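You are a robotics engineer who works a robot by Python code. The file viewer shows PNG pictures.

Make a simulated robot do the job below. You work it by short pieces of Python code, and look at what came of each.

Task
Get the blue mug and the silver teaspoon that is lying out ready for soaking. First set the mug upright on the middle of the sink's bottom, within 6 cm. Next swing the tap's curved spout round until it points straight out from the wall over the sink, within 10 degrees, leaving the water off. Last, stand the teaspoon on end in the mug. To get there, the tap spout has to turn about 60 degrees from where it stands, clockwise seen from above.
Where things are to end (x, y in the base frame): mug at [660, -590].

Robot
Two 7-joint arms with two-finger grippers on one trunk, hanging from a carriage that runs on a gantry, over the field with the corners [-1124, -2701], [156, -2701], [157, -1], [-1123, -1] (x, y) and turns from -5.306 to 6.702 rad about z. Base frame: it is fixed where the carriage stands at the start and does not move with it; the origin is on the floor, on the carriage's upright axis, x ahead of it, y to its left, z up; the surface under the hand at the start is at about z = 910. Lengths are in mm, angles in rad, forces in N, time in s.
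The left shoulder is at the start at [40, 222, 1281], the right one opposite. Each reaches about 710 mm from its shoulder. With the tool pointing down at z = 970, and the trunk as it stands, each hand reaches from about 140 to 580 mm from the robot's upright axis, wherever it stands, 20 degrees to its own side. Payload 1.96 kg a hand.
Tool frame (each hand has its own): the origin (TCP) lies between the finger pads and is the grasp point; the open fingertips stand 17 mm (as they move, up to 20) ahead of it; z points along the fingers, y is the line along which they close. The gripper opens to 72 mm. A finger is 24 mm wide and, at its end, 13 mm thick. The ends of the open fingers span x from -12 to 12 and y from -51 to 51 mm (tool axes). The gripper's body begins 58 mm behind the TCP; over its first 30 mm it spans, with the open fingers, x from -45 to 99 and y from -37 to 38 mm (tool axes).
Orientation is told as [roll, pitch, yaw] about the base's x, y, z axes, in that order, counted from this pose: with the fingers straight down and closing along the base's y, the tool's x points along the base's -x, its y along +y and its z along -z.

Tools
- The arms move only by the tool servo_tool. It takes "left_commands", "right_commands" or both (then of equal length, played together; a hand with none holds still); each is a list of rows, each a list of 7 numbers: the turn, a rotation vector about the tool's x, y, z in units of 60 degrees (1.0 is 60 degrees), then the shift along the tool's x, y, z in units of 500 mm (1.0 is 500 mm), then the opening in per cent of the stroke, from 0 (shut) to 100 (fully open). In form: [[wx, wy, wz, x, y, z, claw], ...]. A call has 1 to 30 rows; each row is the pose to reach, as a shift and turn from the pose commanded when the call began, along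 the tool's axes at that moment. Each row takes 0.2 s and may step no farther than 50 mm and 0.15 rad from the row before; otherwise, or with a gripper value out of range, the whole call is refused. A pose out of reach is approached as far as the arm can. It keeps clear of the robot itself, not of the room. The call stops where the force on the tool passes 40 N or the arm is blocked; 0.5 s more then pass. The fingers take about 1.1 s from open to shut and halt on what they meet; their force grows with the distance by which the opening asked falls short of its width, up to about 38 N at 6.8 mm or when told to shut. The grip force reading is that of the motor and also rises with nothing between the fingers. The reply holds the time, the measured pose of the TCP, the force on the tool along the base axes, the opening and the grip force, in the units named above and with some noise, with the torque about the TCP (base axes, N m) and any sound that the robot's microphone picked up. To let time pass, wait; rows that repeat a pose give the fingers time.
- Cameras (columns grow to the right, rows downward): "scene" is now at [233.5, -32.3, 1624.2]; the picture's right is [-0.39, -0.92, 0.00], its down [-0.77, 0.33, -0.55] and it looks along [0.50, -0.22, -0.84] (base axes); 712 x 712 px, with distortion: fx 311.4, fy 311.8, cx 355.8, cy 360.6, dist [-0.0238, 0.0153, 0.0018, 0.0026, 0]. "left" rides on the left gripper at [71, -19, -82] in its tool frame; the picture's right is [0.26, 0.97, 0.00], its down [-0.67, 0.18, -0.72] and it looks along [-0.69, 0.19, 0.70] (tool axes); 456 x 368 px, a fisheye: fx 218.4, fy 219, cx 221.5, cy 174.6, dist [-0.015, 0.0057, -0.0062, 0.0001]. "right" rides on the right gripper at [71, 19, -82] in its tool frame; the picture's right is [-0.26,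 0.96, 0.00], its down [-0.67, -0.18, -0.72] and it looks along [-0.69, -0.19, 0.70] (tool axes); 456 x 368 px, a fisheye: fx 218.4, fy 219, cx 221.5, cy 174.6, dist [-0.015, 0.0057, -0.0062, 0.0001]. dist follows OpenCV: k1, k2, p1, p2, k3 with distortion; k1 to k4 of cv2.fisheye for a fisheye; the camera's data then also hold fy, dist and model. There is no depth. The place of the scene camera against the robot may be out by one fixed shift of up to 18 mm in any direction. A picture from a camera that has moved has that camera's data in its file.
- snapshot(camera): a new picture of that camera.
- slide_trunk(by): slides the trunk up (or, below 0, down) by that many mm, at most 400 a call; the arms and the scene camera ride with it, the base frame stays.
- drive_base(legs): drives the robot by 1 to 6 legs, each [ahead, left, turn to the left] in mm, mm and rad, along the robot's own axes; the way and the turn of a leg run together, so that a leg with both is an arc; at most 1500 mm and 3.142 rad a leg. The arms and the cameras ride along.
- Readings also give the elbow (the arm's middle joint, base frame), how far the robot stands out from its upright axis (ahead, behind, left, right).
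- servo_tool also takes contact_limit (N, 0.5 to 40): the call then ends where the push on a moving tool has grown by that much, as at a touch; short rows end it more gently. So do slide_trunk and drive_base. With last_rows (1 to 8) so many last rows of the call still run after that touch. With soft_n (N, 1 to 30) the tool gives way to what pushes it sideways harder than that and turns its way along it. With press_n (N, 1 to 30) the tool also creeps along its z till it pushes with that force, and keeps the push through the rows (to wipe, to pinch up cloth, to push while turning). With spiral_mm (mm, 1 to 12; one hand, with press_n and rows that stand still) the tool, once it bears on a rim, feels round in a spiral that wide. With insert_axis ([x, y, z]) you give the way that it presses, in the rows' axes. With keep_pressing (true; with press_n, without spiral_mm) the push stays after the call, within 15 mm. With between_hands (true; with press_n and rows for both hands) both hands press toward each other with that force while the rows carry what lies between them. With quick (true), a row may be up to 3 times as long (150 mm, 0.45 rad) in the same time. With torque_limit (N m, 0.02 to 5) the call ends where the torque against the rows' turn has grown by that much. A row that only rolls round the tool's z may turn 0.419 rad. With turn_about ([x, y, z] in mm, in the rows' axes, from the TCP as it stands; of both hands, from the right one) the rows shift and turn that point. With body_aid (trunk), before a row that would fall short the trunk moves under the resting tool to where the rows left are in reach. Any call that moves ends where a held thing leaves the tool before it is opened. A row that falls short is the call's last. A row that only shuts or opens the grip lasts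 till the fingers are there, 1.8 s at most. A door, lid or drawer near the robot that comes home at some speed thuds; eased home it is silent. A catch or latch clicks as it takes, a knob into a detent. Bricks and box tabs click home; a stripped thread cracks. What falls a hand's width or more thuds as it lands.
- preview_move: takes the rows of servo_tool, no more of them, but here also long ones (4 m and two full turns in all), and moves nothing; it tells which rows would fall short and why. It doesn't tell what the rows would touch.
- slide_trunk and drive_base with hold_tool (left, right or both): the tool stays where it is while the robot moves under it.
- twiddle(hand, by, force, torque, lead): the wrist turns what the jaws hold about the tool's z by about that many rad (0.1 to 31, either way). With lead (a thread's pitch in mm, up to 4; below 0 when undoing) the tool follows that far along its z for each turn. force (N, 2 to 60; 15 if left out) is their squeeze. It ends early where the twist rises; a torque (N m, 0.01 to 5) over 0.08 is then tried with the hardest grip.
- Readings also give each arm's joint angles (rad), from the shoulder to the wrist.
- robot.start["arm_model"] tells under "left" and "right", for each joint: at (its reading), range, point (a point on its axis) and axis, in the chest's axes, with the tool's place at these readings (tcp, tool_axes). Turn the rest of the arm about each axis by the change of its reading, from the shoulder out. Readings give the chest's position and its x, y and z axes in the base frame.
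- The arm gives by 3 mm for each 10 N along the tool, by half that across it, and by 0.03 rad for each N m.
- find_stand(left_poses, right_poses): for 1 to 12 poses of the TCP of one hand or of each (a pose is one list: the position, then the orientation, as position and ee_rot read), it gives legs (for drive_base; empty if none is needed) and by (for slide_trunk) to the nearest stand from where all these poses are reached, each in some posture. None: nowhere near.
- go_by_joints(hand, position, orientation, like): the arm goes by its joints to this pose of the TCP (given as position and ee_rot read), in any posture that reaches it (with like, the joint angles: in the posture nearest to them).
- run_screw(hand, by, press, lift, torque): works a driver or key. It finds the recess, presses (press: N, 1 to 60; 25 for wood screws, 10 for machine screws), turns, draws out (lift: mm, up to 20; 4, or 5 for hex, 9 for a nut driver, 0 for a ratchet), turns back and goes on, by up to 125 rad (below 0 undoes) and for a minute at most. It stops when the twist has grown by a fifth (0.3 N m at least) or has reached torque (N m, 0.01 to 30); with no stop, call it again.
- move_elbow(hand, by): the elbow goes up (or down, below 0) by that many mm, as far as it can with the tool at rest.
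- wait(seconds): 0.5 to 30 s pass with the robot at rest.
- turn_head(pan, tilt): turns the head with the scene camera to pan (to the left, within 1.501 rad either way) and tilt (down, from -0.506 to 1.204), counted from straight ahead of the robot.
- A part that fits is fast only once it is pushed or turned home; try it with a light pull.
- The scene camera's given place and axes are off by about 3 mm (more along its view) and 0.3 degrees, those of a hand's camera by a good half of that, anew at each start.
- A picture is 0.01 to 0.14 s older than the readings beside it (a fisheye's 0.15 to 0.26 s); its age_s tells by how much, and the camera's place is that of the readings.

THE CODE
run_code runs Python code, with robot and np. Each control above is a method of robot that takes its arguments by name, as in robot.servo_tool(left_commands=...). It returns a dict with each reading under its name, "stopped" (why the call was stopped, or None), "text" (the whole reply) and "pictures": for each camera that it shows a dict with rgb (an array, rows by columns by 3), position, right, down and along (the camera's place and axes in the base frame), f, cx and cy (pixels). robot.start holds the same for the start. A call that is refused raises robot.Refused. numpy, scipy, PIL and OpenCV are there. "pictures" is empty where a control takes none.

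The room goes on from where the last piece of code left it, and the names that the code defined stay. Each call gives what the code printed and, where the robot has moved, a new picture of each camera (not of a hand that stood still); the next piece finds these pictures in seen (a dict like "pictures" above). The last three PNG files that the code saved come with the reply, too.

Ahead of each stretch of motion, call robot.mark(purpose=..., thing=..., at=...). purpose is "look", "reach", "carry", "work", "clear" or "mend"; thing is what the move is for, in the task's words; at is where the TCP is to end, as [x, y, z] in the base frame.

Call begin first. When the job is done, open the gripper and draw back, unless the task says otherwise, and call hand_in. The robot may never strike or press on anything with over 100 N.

Request:
begin()

```text
The code runs in /workdir/runs/start0.
time: 0.0
left_position: [368.1, 4.5, 1355.6]
left_ee_rot: [-0.001, 0.001, -0.001]
left_contact_force: [0.8, -0.5, -0.2]
left_wrist_torque: [0.0, -0.05, 0.02]
left_width: 71.9
left_gripper_force: 0.0
left_joint angles: [2.812, -0.241, 0.656, 1.197, 0.553, -1.534, 0.14]
left_elbow: [139.2, 144.2, 1507.4]
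right_position: [384.9, -341.7, 1385.4]
right_ee_rot: [-0.001, 0.0, 0.001]
right_contact_force: [-0.7, 0.7, 0.6]
right_wrist_torque: [0.05, 0.02, -0.01]
right_width: 72.1
right_gripper_force: 0.1
right_joint angles: [2.873, 0.058, -0.246, 1.274, 0.468, -1.597, -0.719]
right_elbow: [137.4, -244.6, 1527.1]
trunk travel left (down, up): [-604.0, 236.0]
robot x, y, heading: [0.9, -1.7, -0.0]
stands out: [432.0, 94.0, 284.0, 392.0]
chest position: [1.3, -1.6, 1280.6]
chest axes: [[1.0, 0.0, 0.0], [0.0, 1.0, 0.0], [0.0, 0.0, 1.0]]
head pan, tilt: [-0.405, 0.991]
at 0 s; pictures: scene, right, left
```

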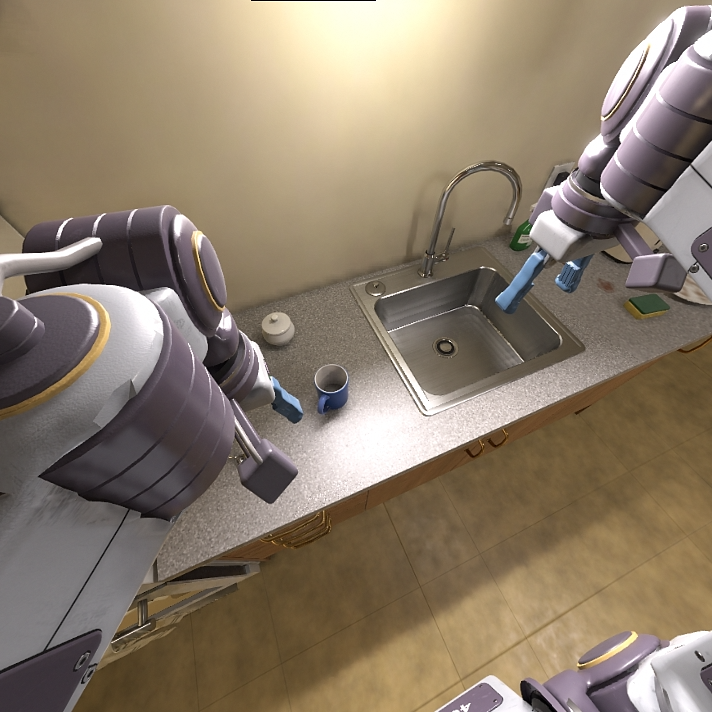

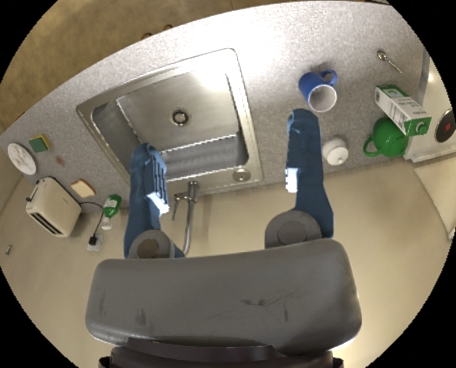

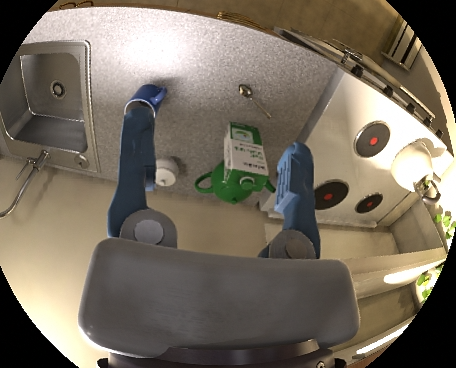

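```python
import cv2, json
from PIL import Image
from scipy.spatial.transform import Rotation as Rot
S=robot.start
print(S.keys())
for k,v in S['pictures'].items():
    print(k,{a:(b if a!='rgb' else b.shape) for a,b in v.items()})
print(json.dumps(S['arm_model'],default=str))
def save(p,name,box=None,scale=3):
    im=Image.fromarray(np.asarray(p['rgb']).astype(np.uint8))
    if box: im=im.crop(box)
    im=im.resize((int(im.width*scale),int(im.height*scale)),Image.LANCZOS)
    im.save(name)
save(S['pictures']['scene'],'a.png',(230,140,600,440),3)
save(S['pictures']['left'],'b.png',(0,20,340,240),3.5)
save(S['pictures']['right'],'c.png',(60,20,456,270),3)
```

```text
dict_keys(['stopped', 'text', 'time', 'left_position', 'left_ee_rot', 'left_contact_force', 'left_wrist_torque', 'left_width', 'left_gripper_force', 'left_joint angles', 'left_elbow', 'right_position', 'right_ee_rot', 'right_contact_force', 'right_wrist_torque', 'right_width', 'right_gripper_force', 'right_joint angles', 'right_elbow', 'trunk travel left (down, up)', 'robot x, y, heading', 'stands out', 'chest position', 'chest axes', 'head pan, tilt', 'pictures', 'arm_model'])
scene {'position': array([ 233.5,  -32.3, 1624.2]), 'right': array([-0.3947, -0.9188,  0.    ]), 'down': array([-0.769 ,  0.3303, -0.5473]), 'along': array([ 0.5029, -0.216 , -0.8369]), 'f': 311.4, 'cx': 355.8, 'cy': 360.6, 'fy': 311.8, 'dist': array([-0.0238,  0.0153,  0.0018,  0.0026,  0.    ]), 'model': 'radial', 'age_s': 0.019, 'rgb': (712, 712, 3)}
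right {'position': array([ 311.8, -320.9, 1466.2]), 'right': array([2.625e-01, 9.650e-01, 9.000e-04]), 'down': array([ 0.6744, -0.1841,  0.715 ]), 'along': array([ 0.6901, -0.1871, -0.6991]), 'f': 218.4, 'cx': 221.5, 'cy': 174.6, 'fy': 219.0, 'dist': array([-0.015 ,  0.0057, -0.0062,  0.0001]), 'model': 'fisheye', 'age_s': 0.196, 'rgb': (368, 456, 3)}
left {'position': array([ 297. ,  -14.7, 1436.6]), 'right': array([-2.600e-01,  9.657e-01,  5.000e-04]), 'down': array([0.6749, 0.1814, 0.7153]), 'along': array([ 0.6906,  0.1863, -0.6988]), 'f': 218.4, 'cx': 221.5, 'cy': 174.6, 'fy': 219.0, 'dist': array([-0.015 ,  0.0057, -0.0062,  0.0001]), 'model': 'fisheye', 'age_s': 0.223, 'rgb': (368, 456, 3)}
{"left": {"at": [2.81103, -0.24051, 0.65677, 1.19695, 0.55379, -1.53327, 0.13963], "range": [[-1.15192, 2.96706], [-0.40143, 2.56563], [-2.56563, 2.56563], [0.03491, 2.51327], [-1.46608, 1.46608], [-2.00713, 2.00713], [-3.00197, 3.00197]], "point": [[40.0, 157.9, 0.0], [40.0, 222.7, 0.0], [64.6, 204.1, 71.8], [141.6, 144.1, 228.4], [299.5, 13.6, 249.7], [368.1, 4.0, 247.1], [368.1, 4.0, 192.1]], "axis": [[0.0, -1.0, 0.0], [-0.9458, 0.0, 0.3247], [-0.3153, 0.2383, -0.9186], [0.6388, 0.7692, -0.0197], [0.0372, -0.0052, 0.9993], [-0.1392, -0.9903, 0.0], [0.0, 0.0, 1.0]], "slides": [false, false, false, false, false, false, false], "tcp": [368.1, 4.0, 74.1], "tool_axes": [[-1.0, -0.0001, 0.0], [-0.0001, 1.0, 0.0], [0.0, 0.0, -1.0]]}, "right": {"at": [2.87368, 0.0576, -0.24627, 1.27374, 0.46775, -1.59645, -0.71977], "range": [[-1.15192, 2.96706], [-0.40143, 2.56563], [-2.56563, 2.56563], [0.03491, 2.51327], [-1.46608, 1.46608], [-2.00713, 2.00713], [-3.00197, 3.00197]], "point": [[40.0, -157.9, 0.0], [40.0, -222.7, 0.0], [60.7, -227.2, 75.3], [134.7, -244.4, 243.4], [331.7, -294.9,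 275.9], [383.8, -340.7, 277.7], [383.9, -340.6, 222.7]], "axis": [[0.0, -1.0, 0.0], [0.9643, 0.0, -0.2648], [0.2643, -0.0576, 0.9627], [0.2499, 0.9682, -0.0107], [0.0198, -0.0162, -0.9997], [-0.6595, -0.7517, -0.0009], [0.0005, 0.0007, -1.0]], "slides": [false, false, false, false, false, false, false], "tcp": [383.9, -340.5, 104.7], "tool_axes": [[-1.0, 0.0004, -0.0005], [0.0004, 1.0, 0.0007], [0.0005, 0.0007, -1.0]]}}
at 0 s; pictures: a.png, b.png, c.png
```

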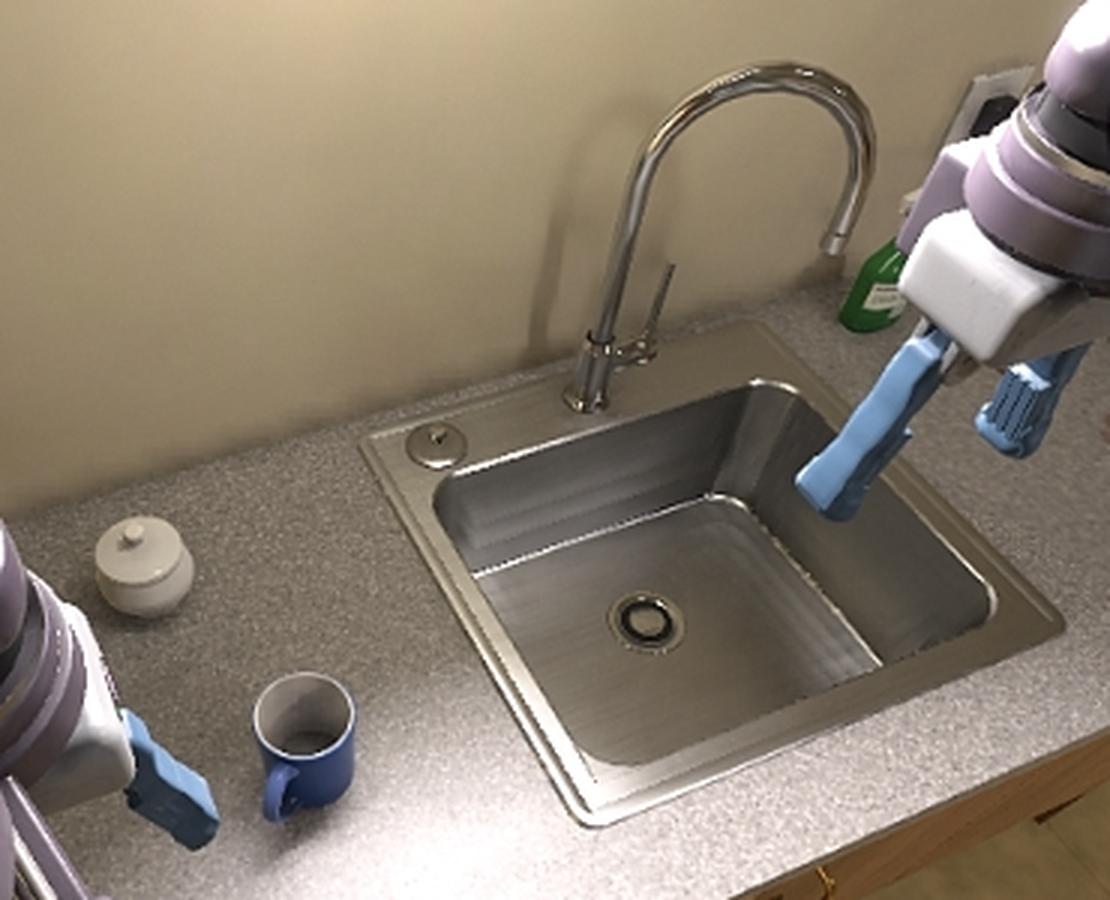

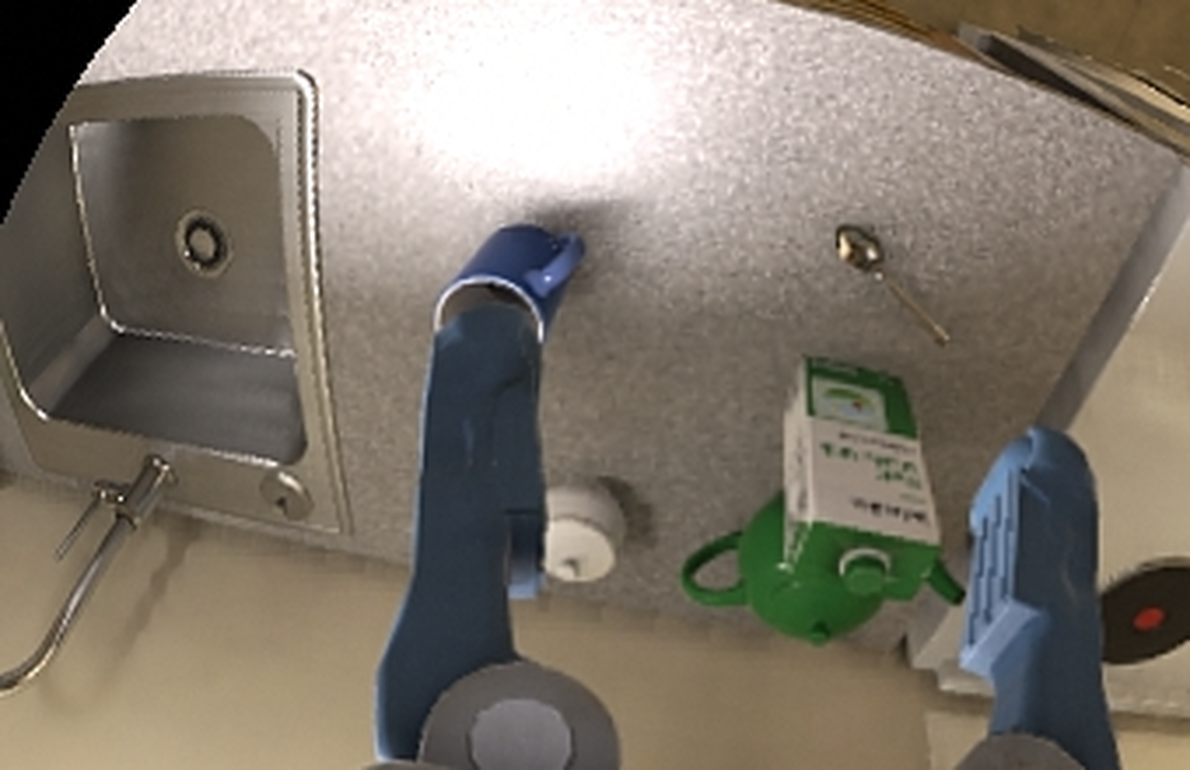

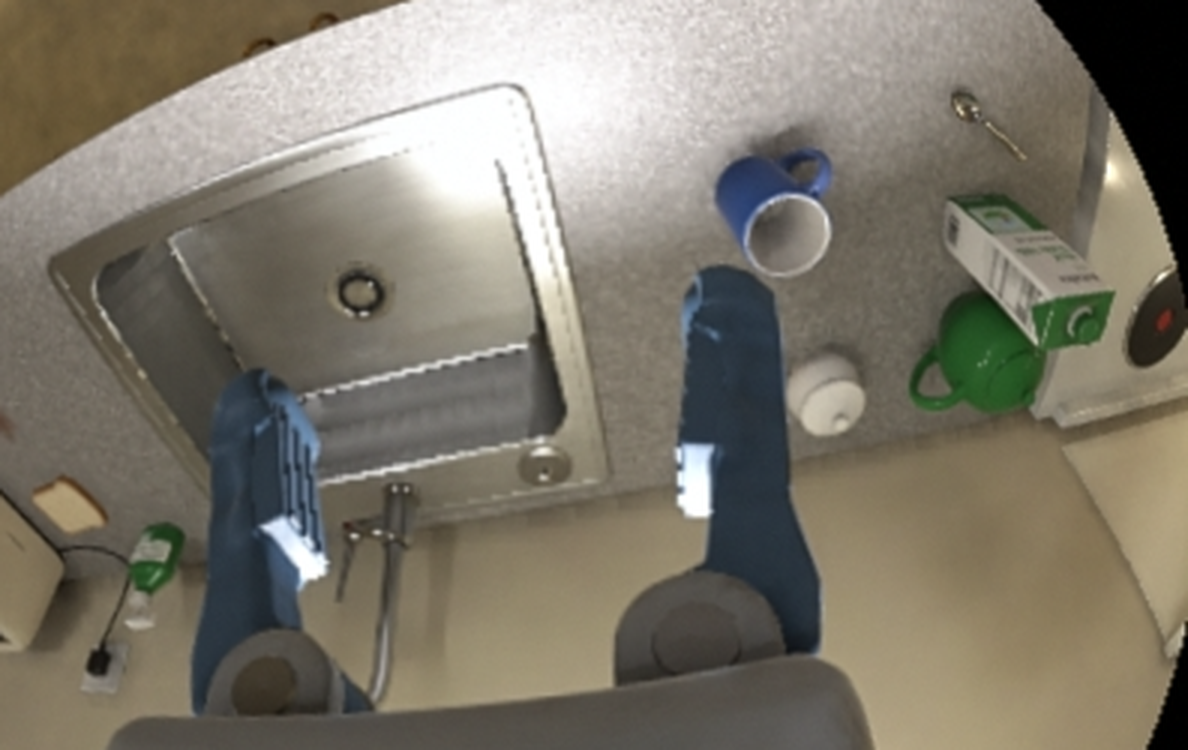

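```python
def K(p): return np.array([[p['f'],0,p['cx']],[0,p['fy'],p['cy']],[0,0,1.]])
def ray(p,u,v):
    pt=np.array([[[u,v]]],float)
    if p['model']=='fisheye':
        x=(u-p['cx'])/p['f']; y=(v-p['cy'])/p['fy']; td=np.hypot(x,y); k=p['dist']; t=td
        for i in range(30):
            t=td/(1+k[0]*t**2+k[1]*t**4+k[2]*t**6+k[3]*t**8)
        d=np.array([np.sin(t)*x/max(td,1e-9),np.sin(t)*y/max(td,1e-9),np.cos(t)])
    else:
        n=cv2.undistortPoints(pt,K(p),np.array(p['dist'],float))[0,0]; d=np.array([n[0],n[1],1])
    w=d[0]*np.array(p['right'])+d[1]*np.array(p['down'])+d[2]*np.array(p['along'])
    return np.array(p['position'],float),w/np.linalg.norm(w)
def proj(p,P):
    P=np.atleast_2d(np.array(P,float))-np.array(p['position'])
    c=np.stack([P@np.array(p['right']),P@np.array(p['down']),P@np.array(p['along'])],1)
    if p['model']=='fisheye':
        r=np.hypot(c[:,0],c[:,1]); t=np.arctan2(r,c[:,2]); k=p['dist']
        td=t*(1+k[0]*t**2+k[1]*t**4+k[2]*t**6+k[3]*t**8)
        return np.stack([p['cx']+p['f']*td*c[:,0]/np.maximum(r,1e-9),p['cy']+p['fy']*td*c[:,1]/np.maximum(r,1e-9)],1)
    o,_=cv2.projectPoints(c.reshape(-1,1,3),np.zeros(3),np.zeros(3),K(p),np.array(p['dist'],float))
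    return o[:,0]
def onz(p,u,v,z):
    o,d=ray(p,u,v); return o+d*(z-o[2])/d[2]
def tri(*obs):
    A=np.zeros((3,3));b=np.zeros(3);rs=[]
    for p,u,v in obs:
        o,d=ray(p,u,v);M=np.eye(3)-np.outer(d,d);A+=M;b+=M@o;rs.append((o,M))
    X=np.linalg.solve(A,b)
    return X.round(1),[round(float(np.linalg.norm(M@(X-o))),1) for o,M in rs]
np.set_printoptions(suppress=True,precision=3)
s0,l0,r0=[S['pictures'][k] for k in('scene','left','right')]
A=lambda x,y:(s0,230+x/3-.5,140+y/3-.5)
B=lambda x,y:(l0,0+x/3.5-.5,20+y/3.5-.5)
C=lambda x,y:(r0,60+x/3-.5,20+y/3-.5)
print('drain',tri(A(646,622),B(202,242),C(359,293)),tri(B(202,242),C(359,293)))
print('plug',tri(A(437,433),B(284,508),C(545,474)),tri(B(284,508),C(545,474)))
print('sugar knob',tri(A(133,534),B(570,570),C(843,422)),tri(B(570,570),C(843,422)))
print('mug rim c',tri(A(305,716),C(787,235)))
print('lever tip',tri(A(671,266),B(59,555),C(339,600)),tri(B(59,555),C(339,600)))
print('spoon bowl',tri(B(859,247),C(966,106)),'end',tri(B(945,340),C(1024,157)))
for n,q in dict(c1=A(362,440),c2=A(590,830),c3=A(1068,628),c4=A(755,320),tapbase=A(585,400)).items(): print(n,onz(*q,912))
save(s0,'a.png',(300,350,370,425),12)
save(r0,'b.png',(290,55,350,120),14)
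save(s0,'c.png',(405,145,545,290),7)
```

```text
drain (array([ 684. , -582.6,  742.5]), [17.7, 9.7, 8.2]) (array([ 675.7, -586.6,  749.1]), [0.2, 0.2])
plug (array([ 903.3, -401.5,  911.1]), [12.4, 8.3, 7.1]) (array([ 886.9, -401.7,  921.8]), [3.1, 3.1])
sugar knob (array([822.4, -56.6, 990.3]), [9.7, 8.7, 2.4]) (array([ 807.4,  -63.7, 1000.7]), [0.2, 0.2])
mug rim c (array([ 596.1, -125.3,  974.5]), [4.3, 4.3])
lever tip (array([ 894.8, -653.7, 1056. ]), [13.9, 8.3, 6.0]) (array([ 883.3, -653.4, 1062. ]), [1.1, 1.1])
spoon bowl (array([495.9,  99.6, 926.3]), [0.7, 0.7]) end (array([552.4, 189.9, 924.8]), [1.3, 1.3])
c1 [ 933.894 -313.053  912.   ]
c2 [ 444.527 -310.222  912.   ]
c3 [ 443.818 -825.625  912.   ]
c4 [ 937.664 -827.88   912.   ]
tapbase [ 894.175 -566.983  912.   ]
at 0 s; pictures: a.png, b.png, c.png
```

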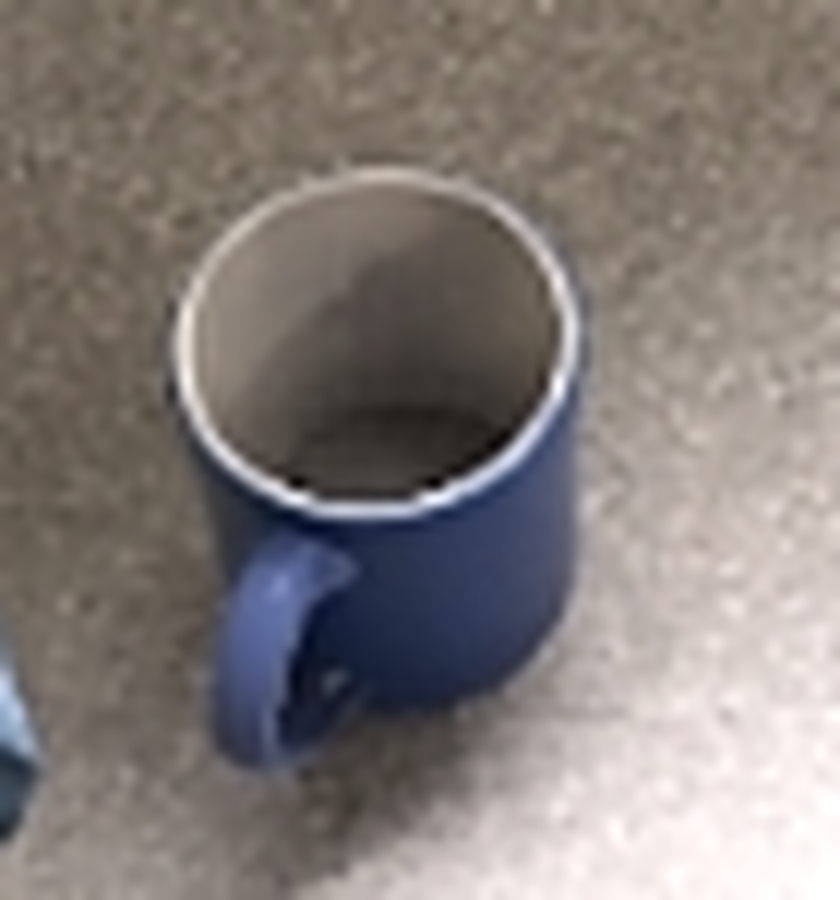

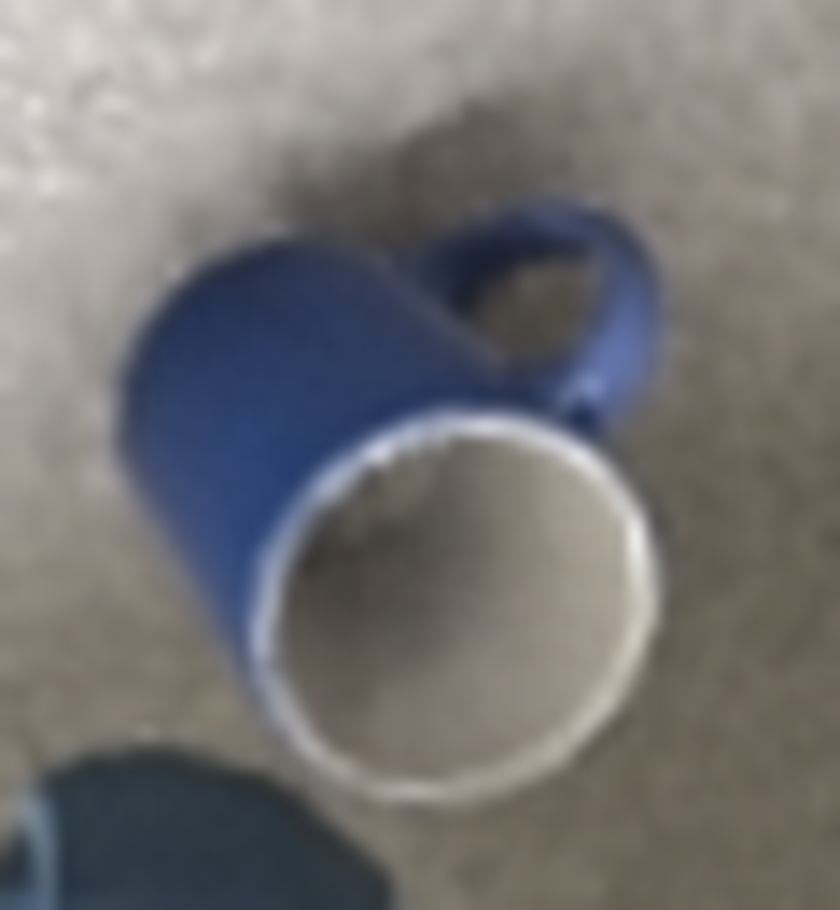

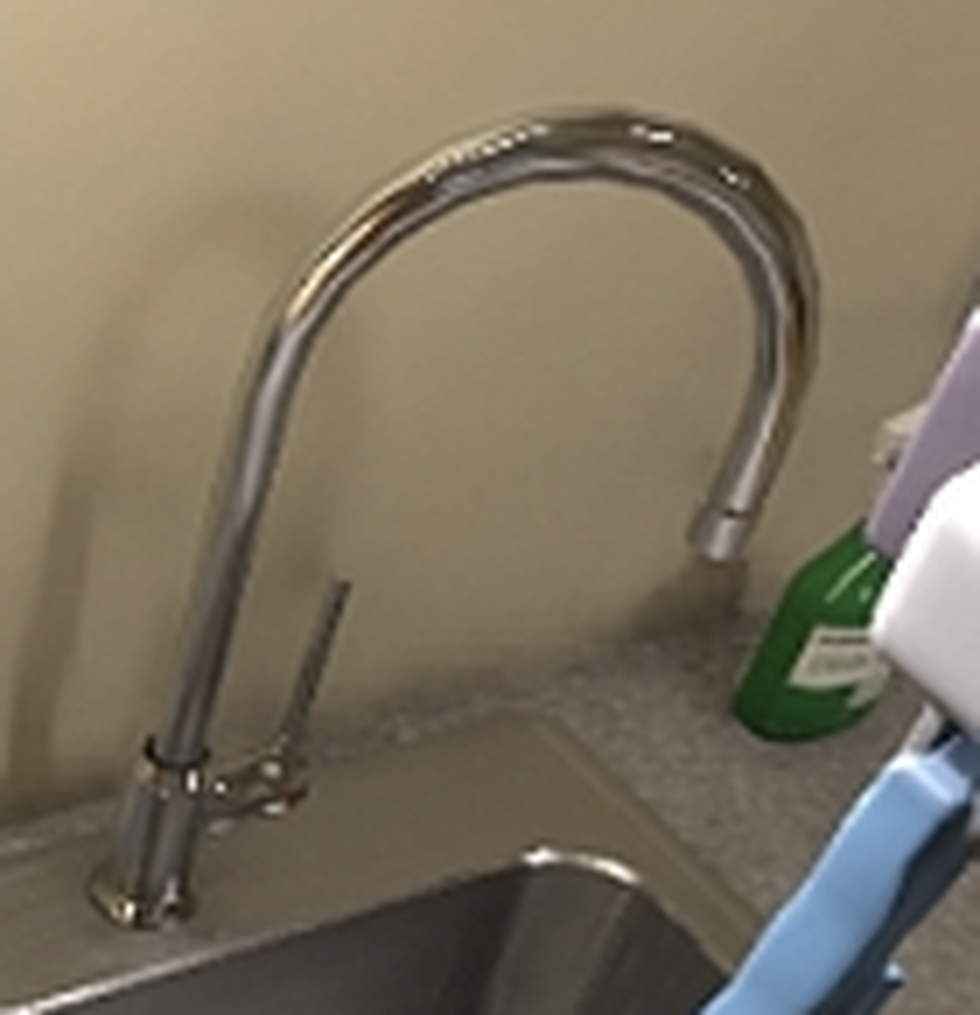

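```python
def ortho(p,x0,x1,y0,y1,z,res=1.0):
    xs=np.arange(x1,x0,-res); ys=np.arange(y1,y0,-res)
    X,Y=np.meshgrid(xs,ys,indexing='ij')
    uv=proj(p,np.stack([X.ravel(),Y.ravel(),np.full(X.size,z)],1)).astype(np.float32)
    im=cv2.remap(np.asarray(p['rgb']).astype(np.uint8),uv[:,0].reshape(X.shape),uv[:,1].reshape(X.shape),cv2.INTER_CUBIC)
    return im
def grid(im,x0,x1,y0,y1,res,step=100):
    im=im.copy()
    for x in range(int(np.ceil(x0/step)*step),int(x1)+1,step):
        r=int((x1-x)/res); cv2.line(im,(0,r),(im.shape[1],r),(255,255,0),1); cv2.putText(im,str(x),(2,r-2),0,.4,(255,0,0),1)
    for y in range(int(np.ceil(y0/step)*step),int(y1)+1,step):
        c=int((y1-y)/res); cv2.line(im,(c,0),(c,im.shape[0]),(255,255,0),1); cv2.putText(im,str(y),(c+2,12),0,.4,(255,0,0),1)
    return im
for n,p in zip('abc',(s0,l0,r0)):
    Image.fromarray(grid(ortho(p,320,1000,-900,300,912),320,1000,-900,300,1)).save(n+'.png')
```

```text
at 0 s; pictures: a.png, b.png, c.png
```

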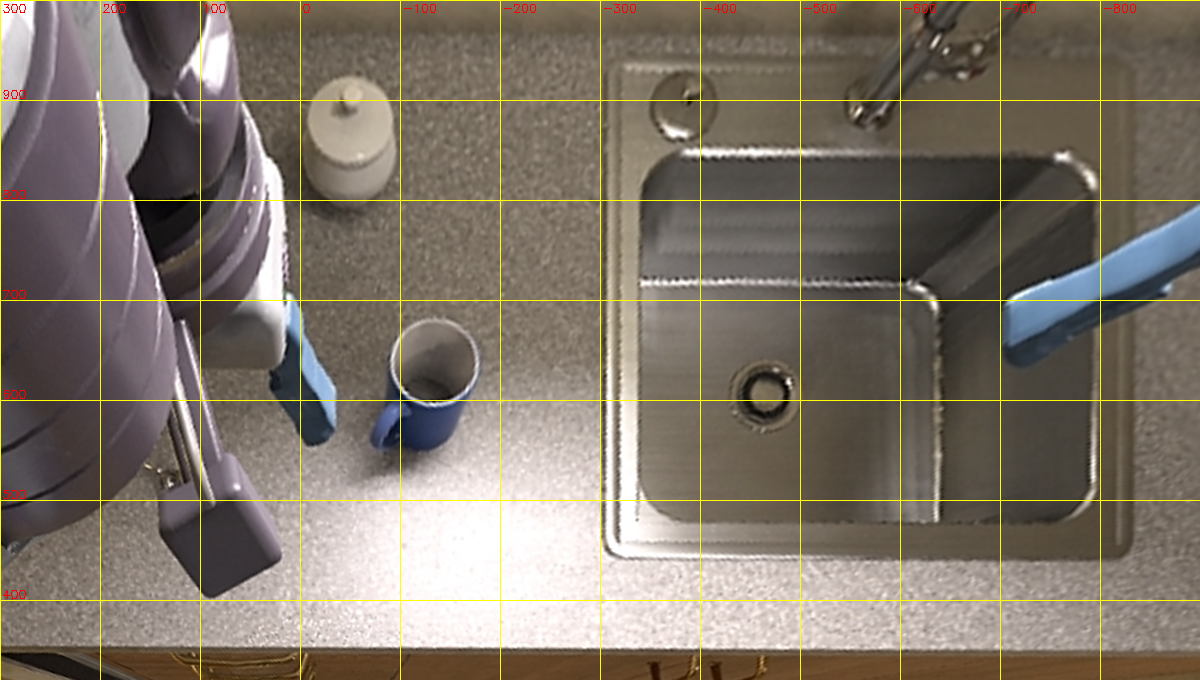

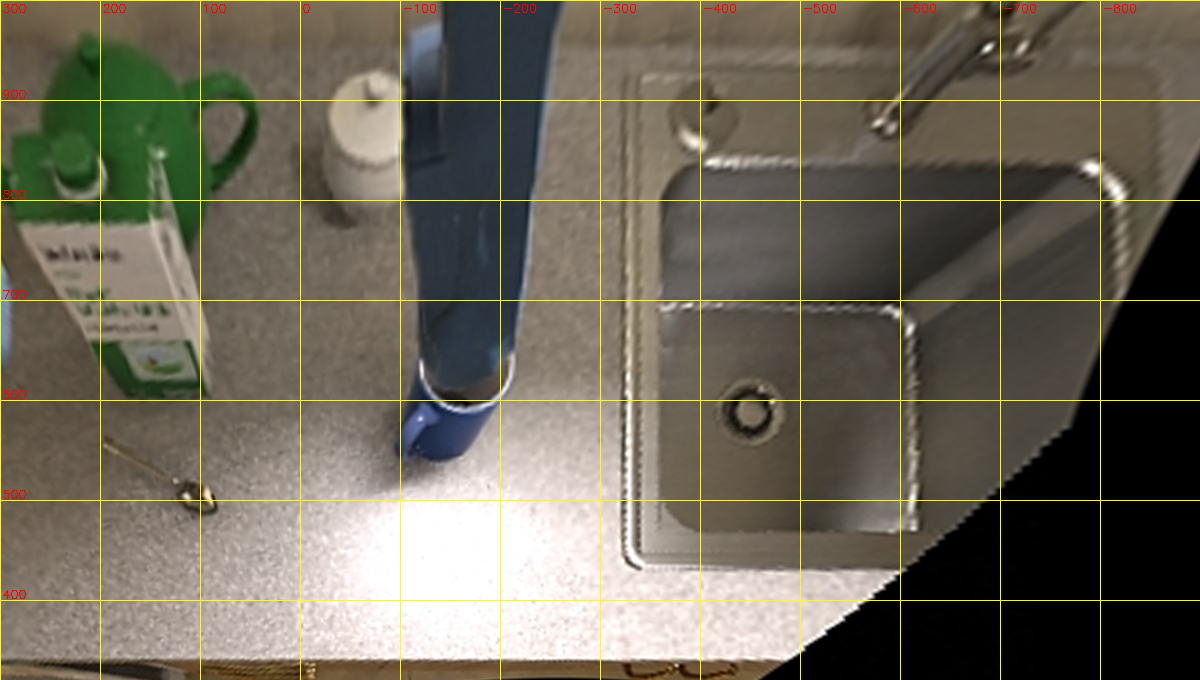

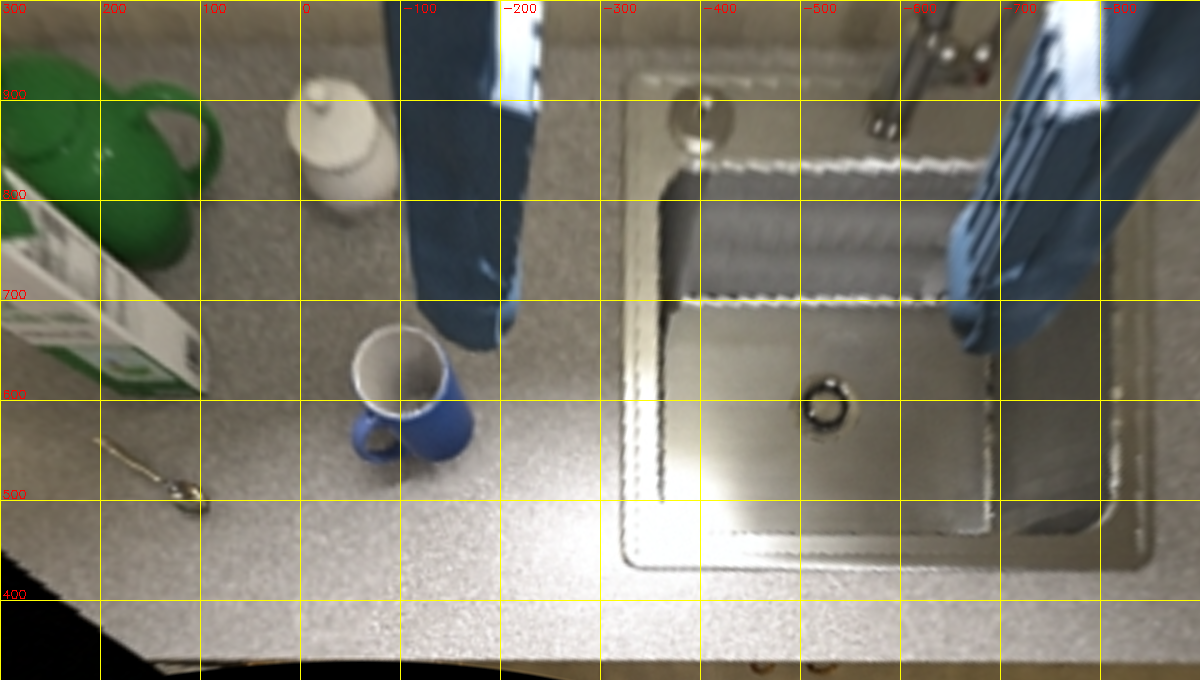

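```python
from scipy.optimize import least_squares
SH=np.array([-10.5,-15.5,0.])
def fix(p):
    q=dict(p); q['position']=np.array(p['position'])+SH; return q
s0f=fix(s0)
# mug rim
ps=[(385,175),(480,197),(548,258),(572,330),(548,420),(480,482),(370,513),(270,488),(205,428),(182,350),(210,265),(280,203)]
pr=[(470,420),(570,440),(635,515),(652,590),(620,690),(540,765),(420,797),(320,765),(265,670),(270,570),(330,485),(400,437)]
ps=[(300+x/12-.5,350+y/12-.5) for x,y in ps]; pr=[(290+x/14-.5,55+y/14-.5) for x,y in pr]
pl=[B(*q)[1:] for q in [(438,318),(450,291),(486,279),(520,290),(539,318)]]
def res(v):
    o=[]
    for p,pts in((s0f,ps),(r0,pr),(l0,pl)):
        for u in pts: o.append(np.linalg.norm(onz(p,*u,v[2])[:2]-v[:2])-v[3])
    return o
f=least_squares(res,[580,-135,1000,38]);print('mug rim',f.x,np.round(f.fun,1))
print('handle',tri((s0f,300+240/12-.5,350+700/12-.5),(r0,290+610/14-.5,55+235/14-.5),B(574,250)))
# spout
sp=[(160,880),(185,750),(215,620),(250,480),(290,335),(350,245),(450,180),(590,145),(700,165),(765,230),(790,310),(775,410),(740,495),(715,550)]
sp=[(405+x/7-.5,145+y/7-.5) for x,y in sp]
print('base',onz(s0f,405+140/7-.5,145+892/7-.5,916))
print('collar top',tri((s0f,405+180/7-.5,145+752/7-.5),B(126,520),C(396,541)))
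for ang in (230,235,240,245,250):
    d=np.array([np.cos(np.radians(ang)),np.sin(np.radians(ang)),0]); n=np.cross(d,[0,0,1]); b=np.array([882,-585,0])
    out=[]
    for u in sp:
        o,r=ray(s0f,*u); P=o+r*((b-o)@n)/(r@n); out.append((round((P-b)@d),round(P[2])))
    print(ang,out)
save(r0,'a.png',(0,100,140,270),6)
save(s0,'b.png',(560,200,712,380),6)
save(l0,'c.png',(225,70,290,130),14)
```

```text
mug rim [ 574.187 -137.169 1006.56    37.43 ] [-1.2 -1.4 -1.3 -0.7 -0.1 -0.1  0.5  0.5  0.4  0.3 -0.5 -1.1 -0.3  0.3
  0.1  0.8  0.8  0.3  0.7  1.6  0.9  1.1 -0.3 -0.3  1.1  0.6 -0.7 -0.2
 -1.6]
handle (array([523.4, -90.8, 974.7]), [4.8, 3.9, 1.3])
base [ 883.847 -581.741  916.   ]
collar top (array([ 879.9, -585.2,  994.6]), [3.1, 2.0, 4.8])
230 [(4, 925), (1, 998), (1, 1064), (1, 1127), (3, 1185), (16, 1220), (44, 1246), (86, 1263), (123, 1262), (151, 1245), (169, 1220), (179, 1186), (179, 1153), (179, 1130)]
235 [(4, 924), (1, 998), (1, 1063), (1, 1127), (3, 1185), (17, 1219), (45, 1245), (87, 1260), (125, 1257), (154, 1239), (173, 1213), (182, 1177), (183, 1144), (183, 1121)]
240 [(4, 924), (1, 998), (1, 1063), (1, 1127), (3, 1185), (17, 1219), (45, 1243), (89, 1257), (128, 1252), (158, 1232), (178, 1206), (188, 1169), (189, 1134), (189, 1111)]
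245 [(4, 924), (1, 998), (1, 1063), (1, 1127), (3, 1185), (17, 1218), (46, 1241), (91, 1253), (132, 1247), (163, 1226), (184, 1198), (195, 1159), (196, 1124), (196, 1100)]
250 [(4, 923), (1, 998), (1, 1063), (1, 1126), (3, 1185), (18, 1217), (48, 1239), (95, 1250), (137, 1242), (171, 1219), (193, 1189), (205, 1149), (206, 1114), (205, 1089)]
at 0 s; pictures: a.png, b.png, c.png
```

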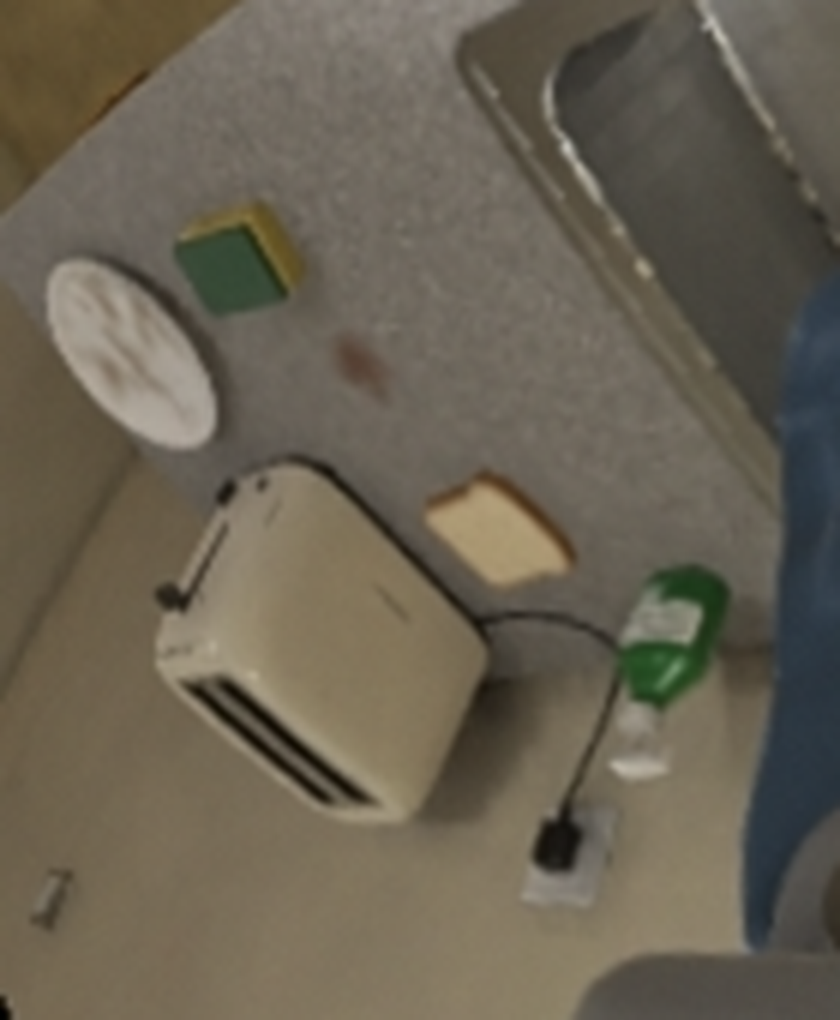

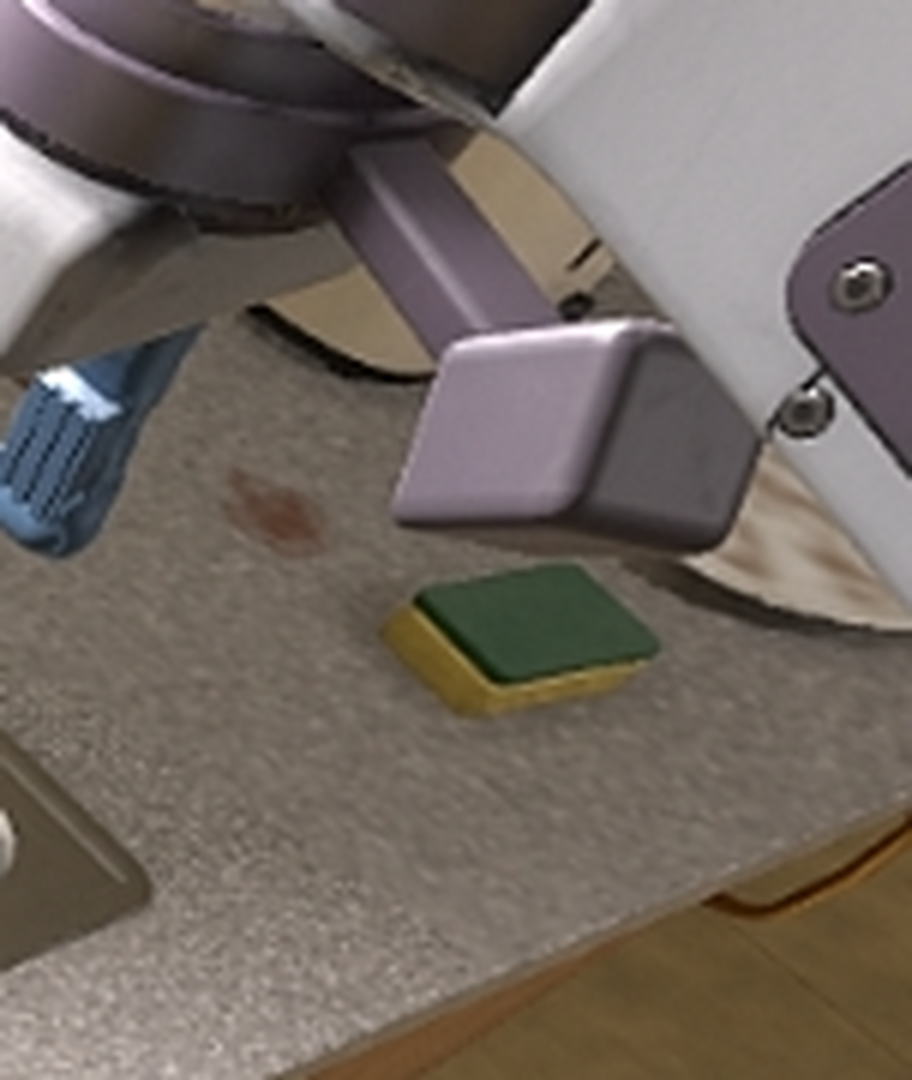

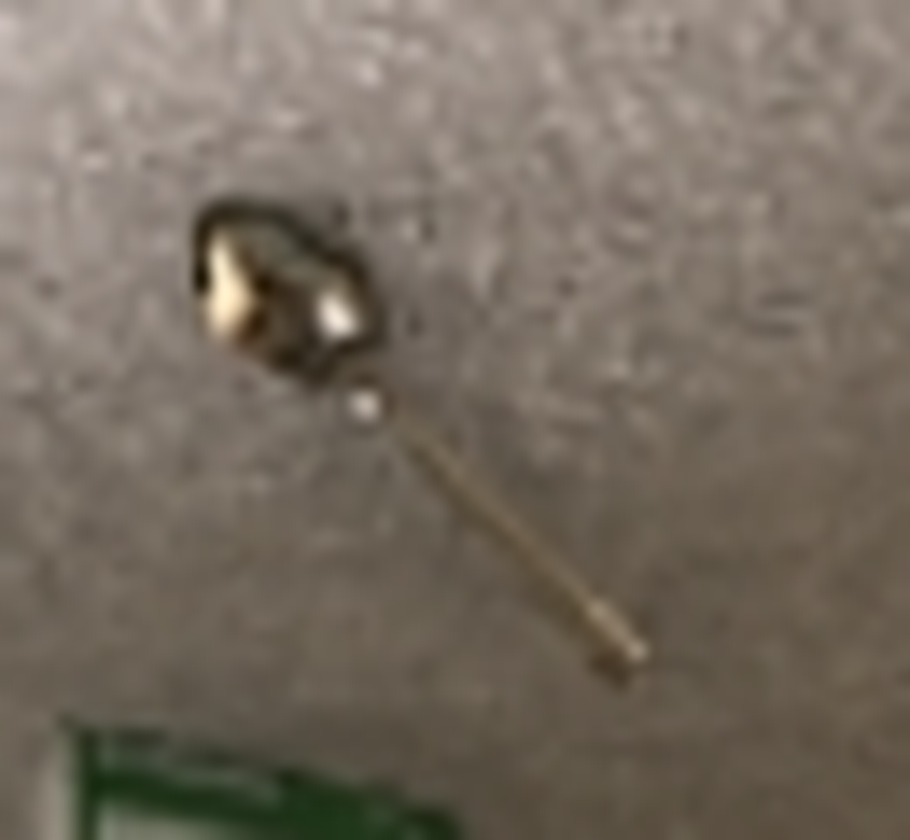

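```python
save(l0,'a.png',(190,110,290,210),10)
save(r0,'b.png',(355,70,445,170),10)
AM=S['arm_model']
def fk(h,q):
    m=AM[h]; T=np.eye(4); pts=[]
    for i in range(7):
        a=np.array(m['axis'][i]);a=a/np.linalg.norm(a);p=np.array(m['point'][i])
        pts.append(T[:3,:3]@p+T[:3,3])
        R=Rot.from_rotvec(a*(q[i]-m['at'][i])).as_matrix()
        M=np.eye(4);M[:3,:3]=R;M[:3,3]=p-R@p;T=T@M
    return T[:3,:3]@np.array(m['tcp'])+T[:3,3],T[:3,:3]@np.array(m['tool_axes']).T,np.array(pts)
R0=np.diag([-1.,1,-1])
def Rrpy(r): return Rot.from_euler('xyz',r).as_matrix()@R0
def rpy(R): return Rot.from_matrix(R@R0).as_euler('xyz')
def ik(h,P,R,chest,q0):
    m=AM[h];lo,hi=np.array(m['range']).T
    def r(q):
        p,Rq,_=fk(h,q)
        return np.r_[p+chest-P,200*Rot.from_matrix(Rq@R.T).as_rotvec(),1.0*(q-q0)]
    f=least_squares(r,np.clip(q0,lo+1e-3,hi-1e-3),bounds=(lo,hi))
    return f.x,np.linalg.norm(f.fun[:6]),fk(h,f.x)[2]+chest
D=np.radians
qL=np.array(AM['left']['at']);qR=np.array(AM['right']['at'])
print(Rrpy([0,D(40),D(58)]))
for cz in (1280,1220,1170):
    ch=np.array([150,-2,cz]);ch2=np.array([150,-520,cz])
    for n,h,P,R,c,q in [('spoon','left',[545,177,930],Rrpy([0,D(40),D(58)]),ch,qL),
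        ('mug','right',[574,-174,990],Rrpy([0,0,0]),ch,qR),
        ('mug set','right',[660,-627,825],Rrpy([0,0,0]),ch2,qR),
        ('tap0','right',[787,-749,1140],Rrpy([0,D(-85),D(50)]),ch2,qR),
        ('tap1','right',[693,-585,1140],Rrpy([0,D(-85),D(-10)]),ch2,qR),
        ('spoon set','left',[670,-600,865],Rrpy([0,D(-35),D(-35)]),ch2,qL)]:
        x,e,pts=ik(h,np.array(P),R,c,q);print(cz,n,x.round(2),round(e,1),'elbow',pts[3].round(),'wrist',pts[5].round())
```

```text
[[-0.406 -0.848 -0.341]
 [-0.65   0.53  -0.545]
 [ 0.643  0.    -0.766]]
1280 spoon [ 1.59  0.48  0.67  1.18  0.4  -0.97  0.49] 0.0 elbow [ 430.  325. 1263.] wrist [ 604.  271. 1063.]
1280 mug [ 2.1   0.03  0.26  1.63  0.27 -0.47 -0.02] 0.0 elbow [ 429. -226. 1388.] wrist [ 574. -174. 1163.]
1280 mug set [ 1.13 -0.22 -0.1   0.21  0.   -0.88  0.24] 18.8 elbow [ 409. -689. 1146.] wrist [ 638. -633. 1006.]
1280 tap0 [ 1.34  0.55  1.24  0.53 -0.57 -0.79 -1.27] 0.0 elbow [ 418. -856. 1217.] wrist [ 676. -881. 1155.]
1280 tap1 [ 1.98 -0.4   0.55  1.48  1.27  0.79  0.76] 0.0 elbow [ 414. -628. 1352.] wrist [ 523. -555. 1155.]
1280 spoon set [ 1.14 -0.4   0.65  0.33  0.32 -0.14 -0.9 ] 9.2 elbow [ 393. -415. 1163.] wrist [ 581. -536. 1008.]
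1220 spoon [ 1.79  0.54  0.64  1.36  0.42 -0.98  0.55] 0.0 elbow [ 421.  340. 1250.] wrist [ 604.  271. 1063.]
1220 mug [ 2.28  0.05  0.28  1.71  0.3  -0.58 -0.02] 0.0 elbow [ 405. -231. 1369.] wrist [ 574. -174. 1163.]
1220 mug set [ 1.35 -0.24  0.09  0.41  0.24 -0.93  0.02] 0.1 elbow [ 430. -679. 1137.] wrist [ 660. -627.  998.]
1220 tap0 [ 1.56  0.61  1.    0.7  -0.64 -0.67 -1.1 ] 0.0 elbow [ 416. -874. 1202.] wrist [ 676. -881. 1155.]
1220 tap1 [ 2.22 -0.4   0.56  1.6   1.17  0.66  0.73] 0.0 elbow [ 390. -627. 1343.] wrist [ 523. -555. 1155.]
1220 spoon set [ 1.5  -0.4   0.42  0.76  0.24 -0.12 -0.48] 0.0 elbow [ 423. -410. 1178.] wrist [ 589. -543. 1007.]
1170 spoon [ 1.95  0.57  0.63  1.46  0.47 -1.03  0.59] 0.0 elbow [ 410.  348. 1233.] wrist [ 604.  271. 1063.]
1170 mug [ 2.42  0.07  0.3   1.73  0.32 -0.69 -0.02] 0.0 elbow [ 383. -234. 1347.] wrist [ 574. -174. 1163.]
1170 mug set [ 1.61 -0.2   0.25  0.75  0.36 -0.83 -0.06] 0.0 elbow [ 445. -685. 1154.] wrist [ 660. -627.  998.]
1170 tap0 [ 1.71  0.64  0.91  0.77 -0.62 -0.65 -1.02] 0.0 elbow [ 413. -880. 1185.] wrist [ 676. -881. 1155.]
1170 tap1 [ 2.41 -0.4   0.56  1.66  1.06  0.54  0.68] 0.0 elbow [ 363. -627. 1329.] wrist [ 523. -555. 1155.]
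1170 spoon set [ 1.73 -0.4   0.41  0.98  0.2  -0.12 -0.35] 0.0 elbow [ 427. -409. 1182.] wrist [ 589. -543. 1007.]
at 0 s; pictures: a.png, b.png
```

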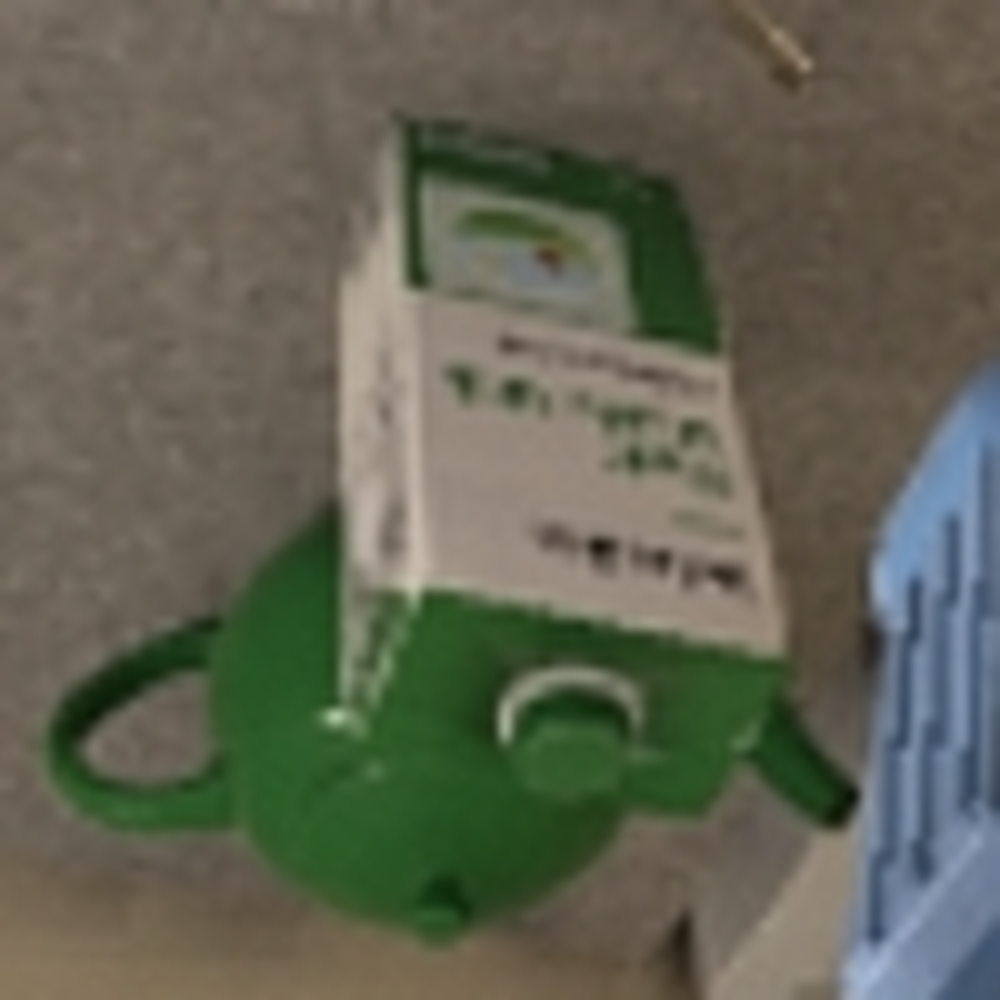

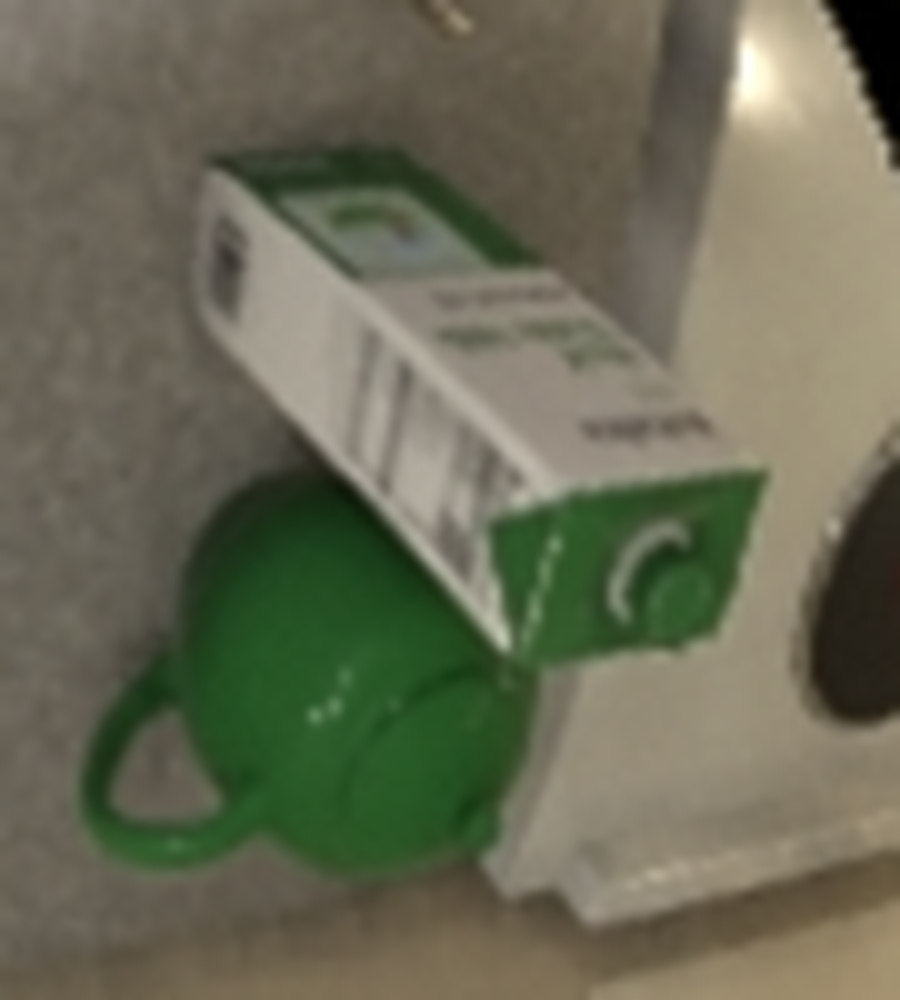

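```python
B2=lambda x,y:(l0,190+x/10-.5,110+y/10-.5)
C2=lambda x,y:(r0,355+x/10-.5,70+y/10-.5)
print('bot R',tri(B2(397,118),C2(207,160)),onz(*B2(397,118),910))
print('bot L',tri(B2(675,178),C2(392,147)),onz(*B2(675,178),910))
print('top R',tri(B2(420,590),C2(565,495)))
print('top L',tri(B2(788,660),C2(768,470)))
print('top back L',tri(B2(705,812),C2(718,637)))
print('cap',tri(B2(570,760),C2(680,600)))
print('pot knob',tri(B2(440,915),C2(482,835)))
print('pot spout',[onz(*B2(845,808),z) for z in (990,1010,1030)])
B3=lambda x,y:(l0,225+x/14-.5,70+y/14-.5)
print('spoon tip',onz(*B3(203,210),918),'end',onz(*B3(637,672),915))
save(s0,'a.png',(480,0,712,310),3.4)
save(s0,'b.png',(130,190,320,520),3.2)
```

```text
bot R (array([602.2,  89.9, 916. ]), [0.3, 0.3]) [605.422  91.013 910.   ]
bot L (array([602. , 173.1, 913.5]), [1.2, 1.2]) [602.689 173.996 910.   ]
top R (array([ 604.1,   90.2, 1102.4]), [0.2, 0.2])
top L (array([ 601. ,  174.7, 1105.8]), [0.9, 0.9])
top back L (array([ 660. ,  179.4, 1101.9]), [2.0, 2.0])
cap (array([ 629. ,  131.8, 1120.3]), [0.5, 0.5])
pot knob (array([ 768.8,  147.9, 1058.2]), [1.9, 1.9])
pot spout [array([764.278, 287.27 , 990.   ]), array([ 743.352,  273.747, 1010.   ]), array([ 722.426,  260.224, 1030.   ])]
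spoon tip [487.749  82.227 918.   ] end [557.954 195.9   915.   ]
at 0 s; pictures: a.png, b.png
```

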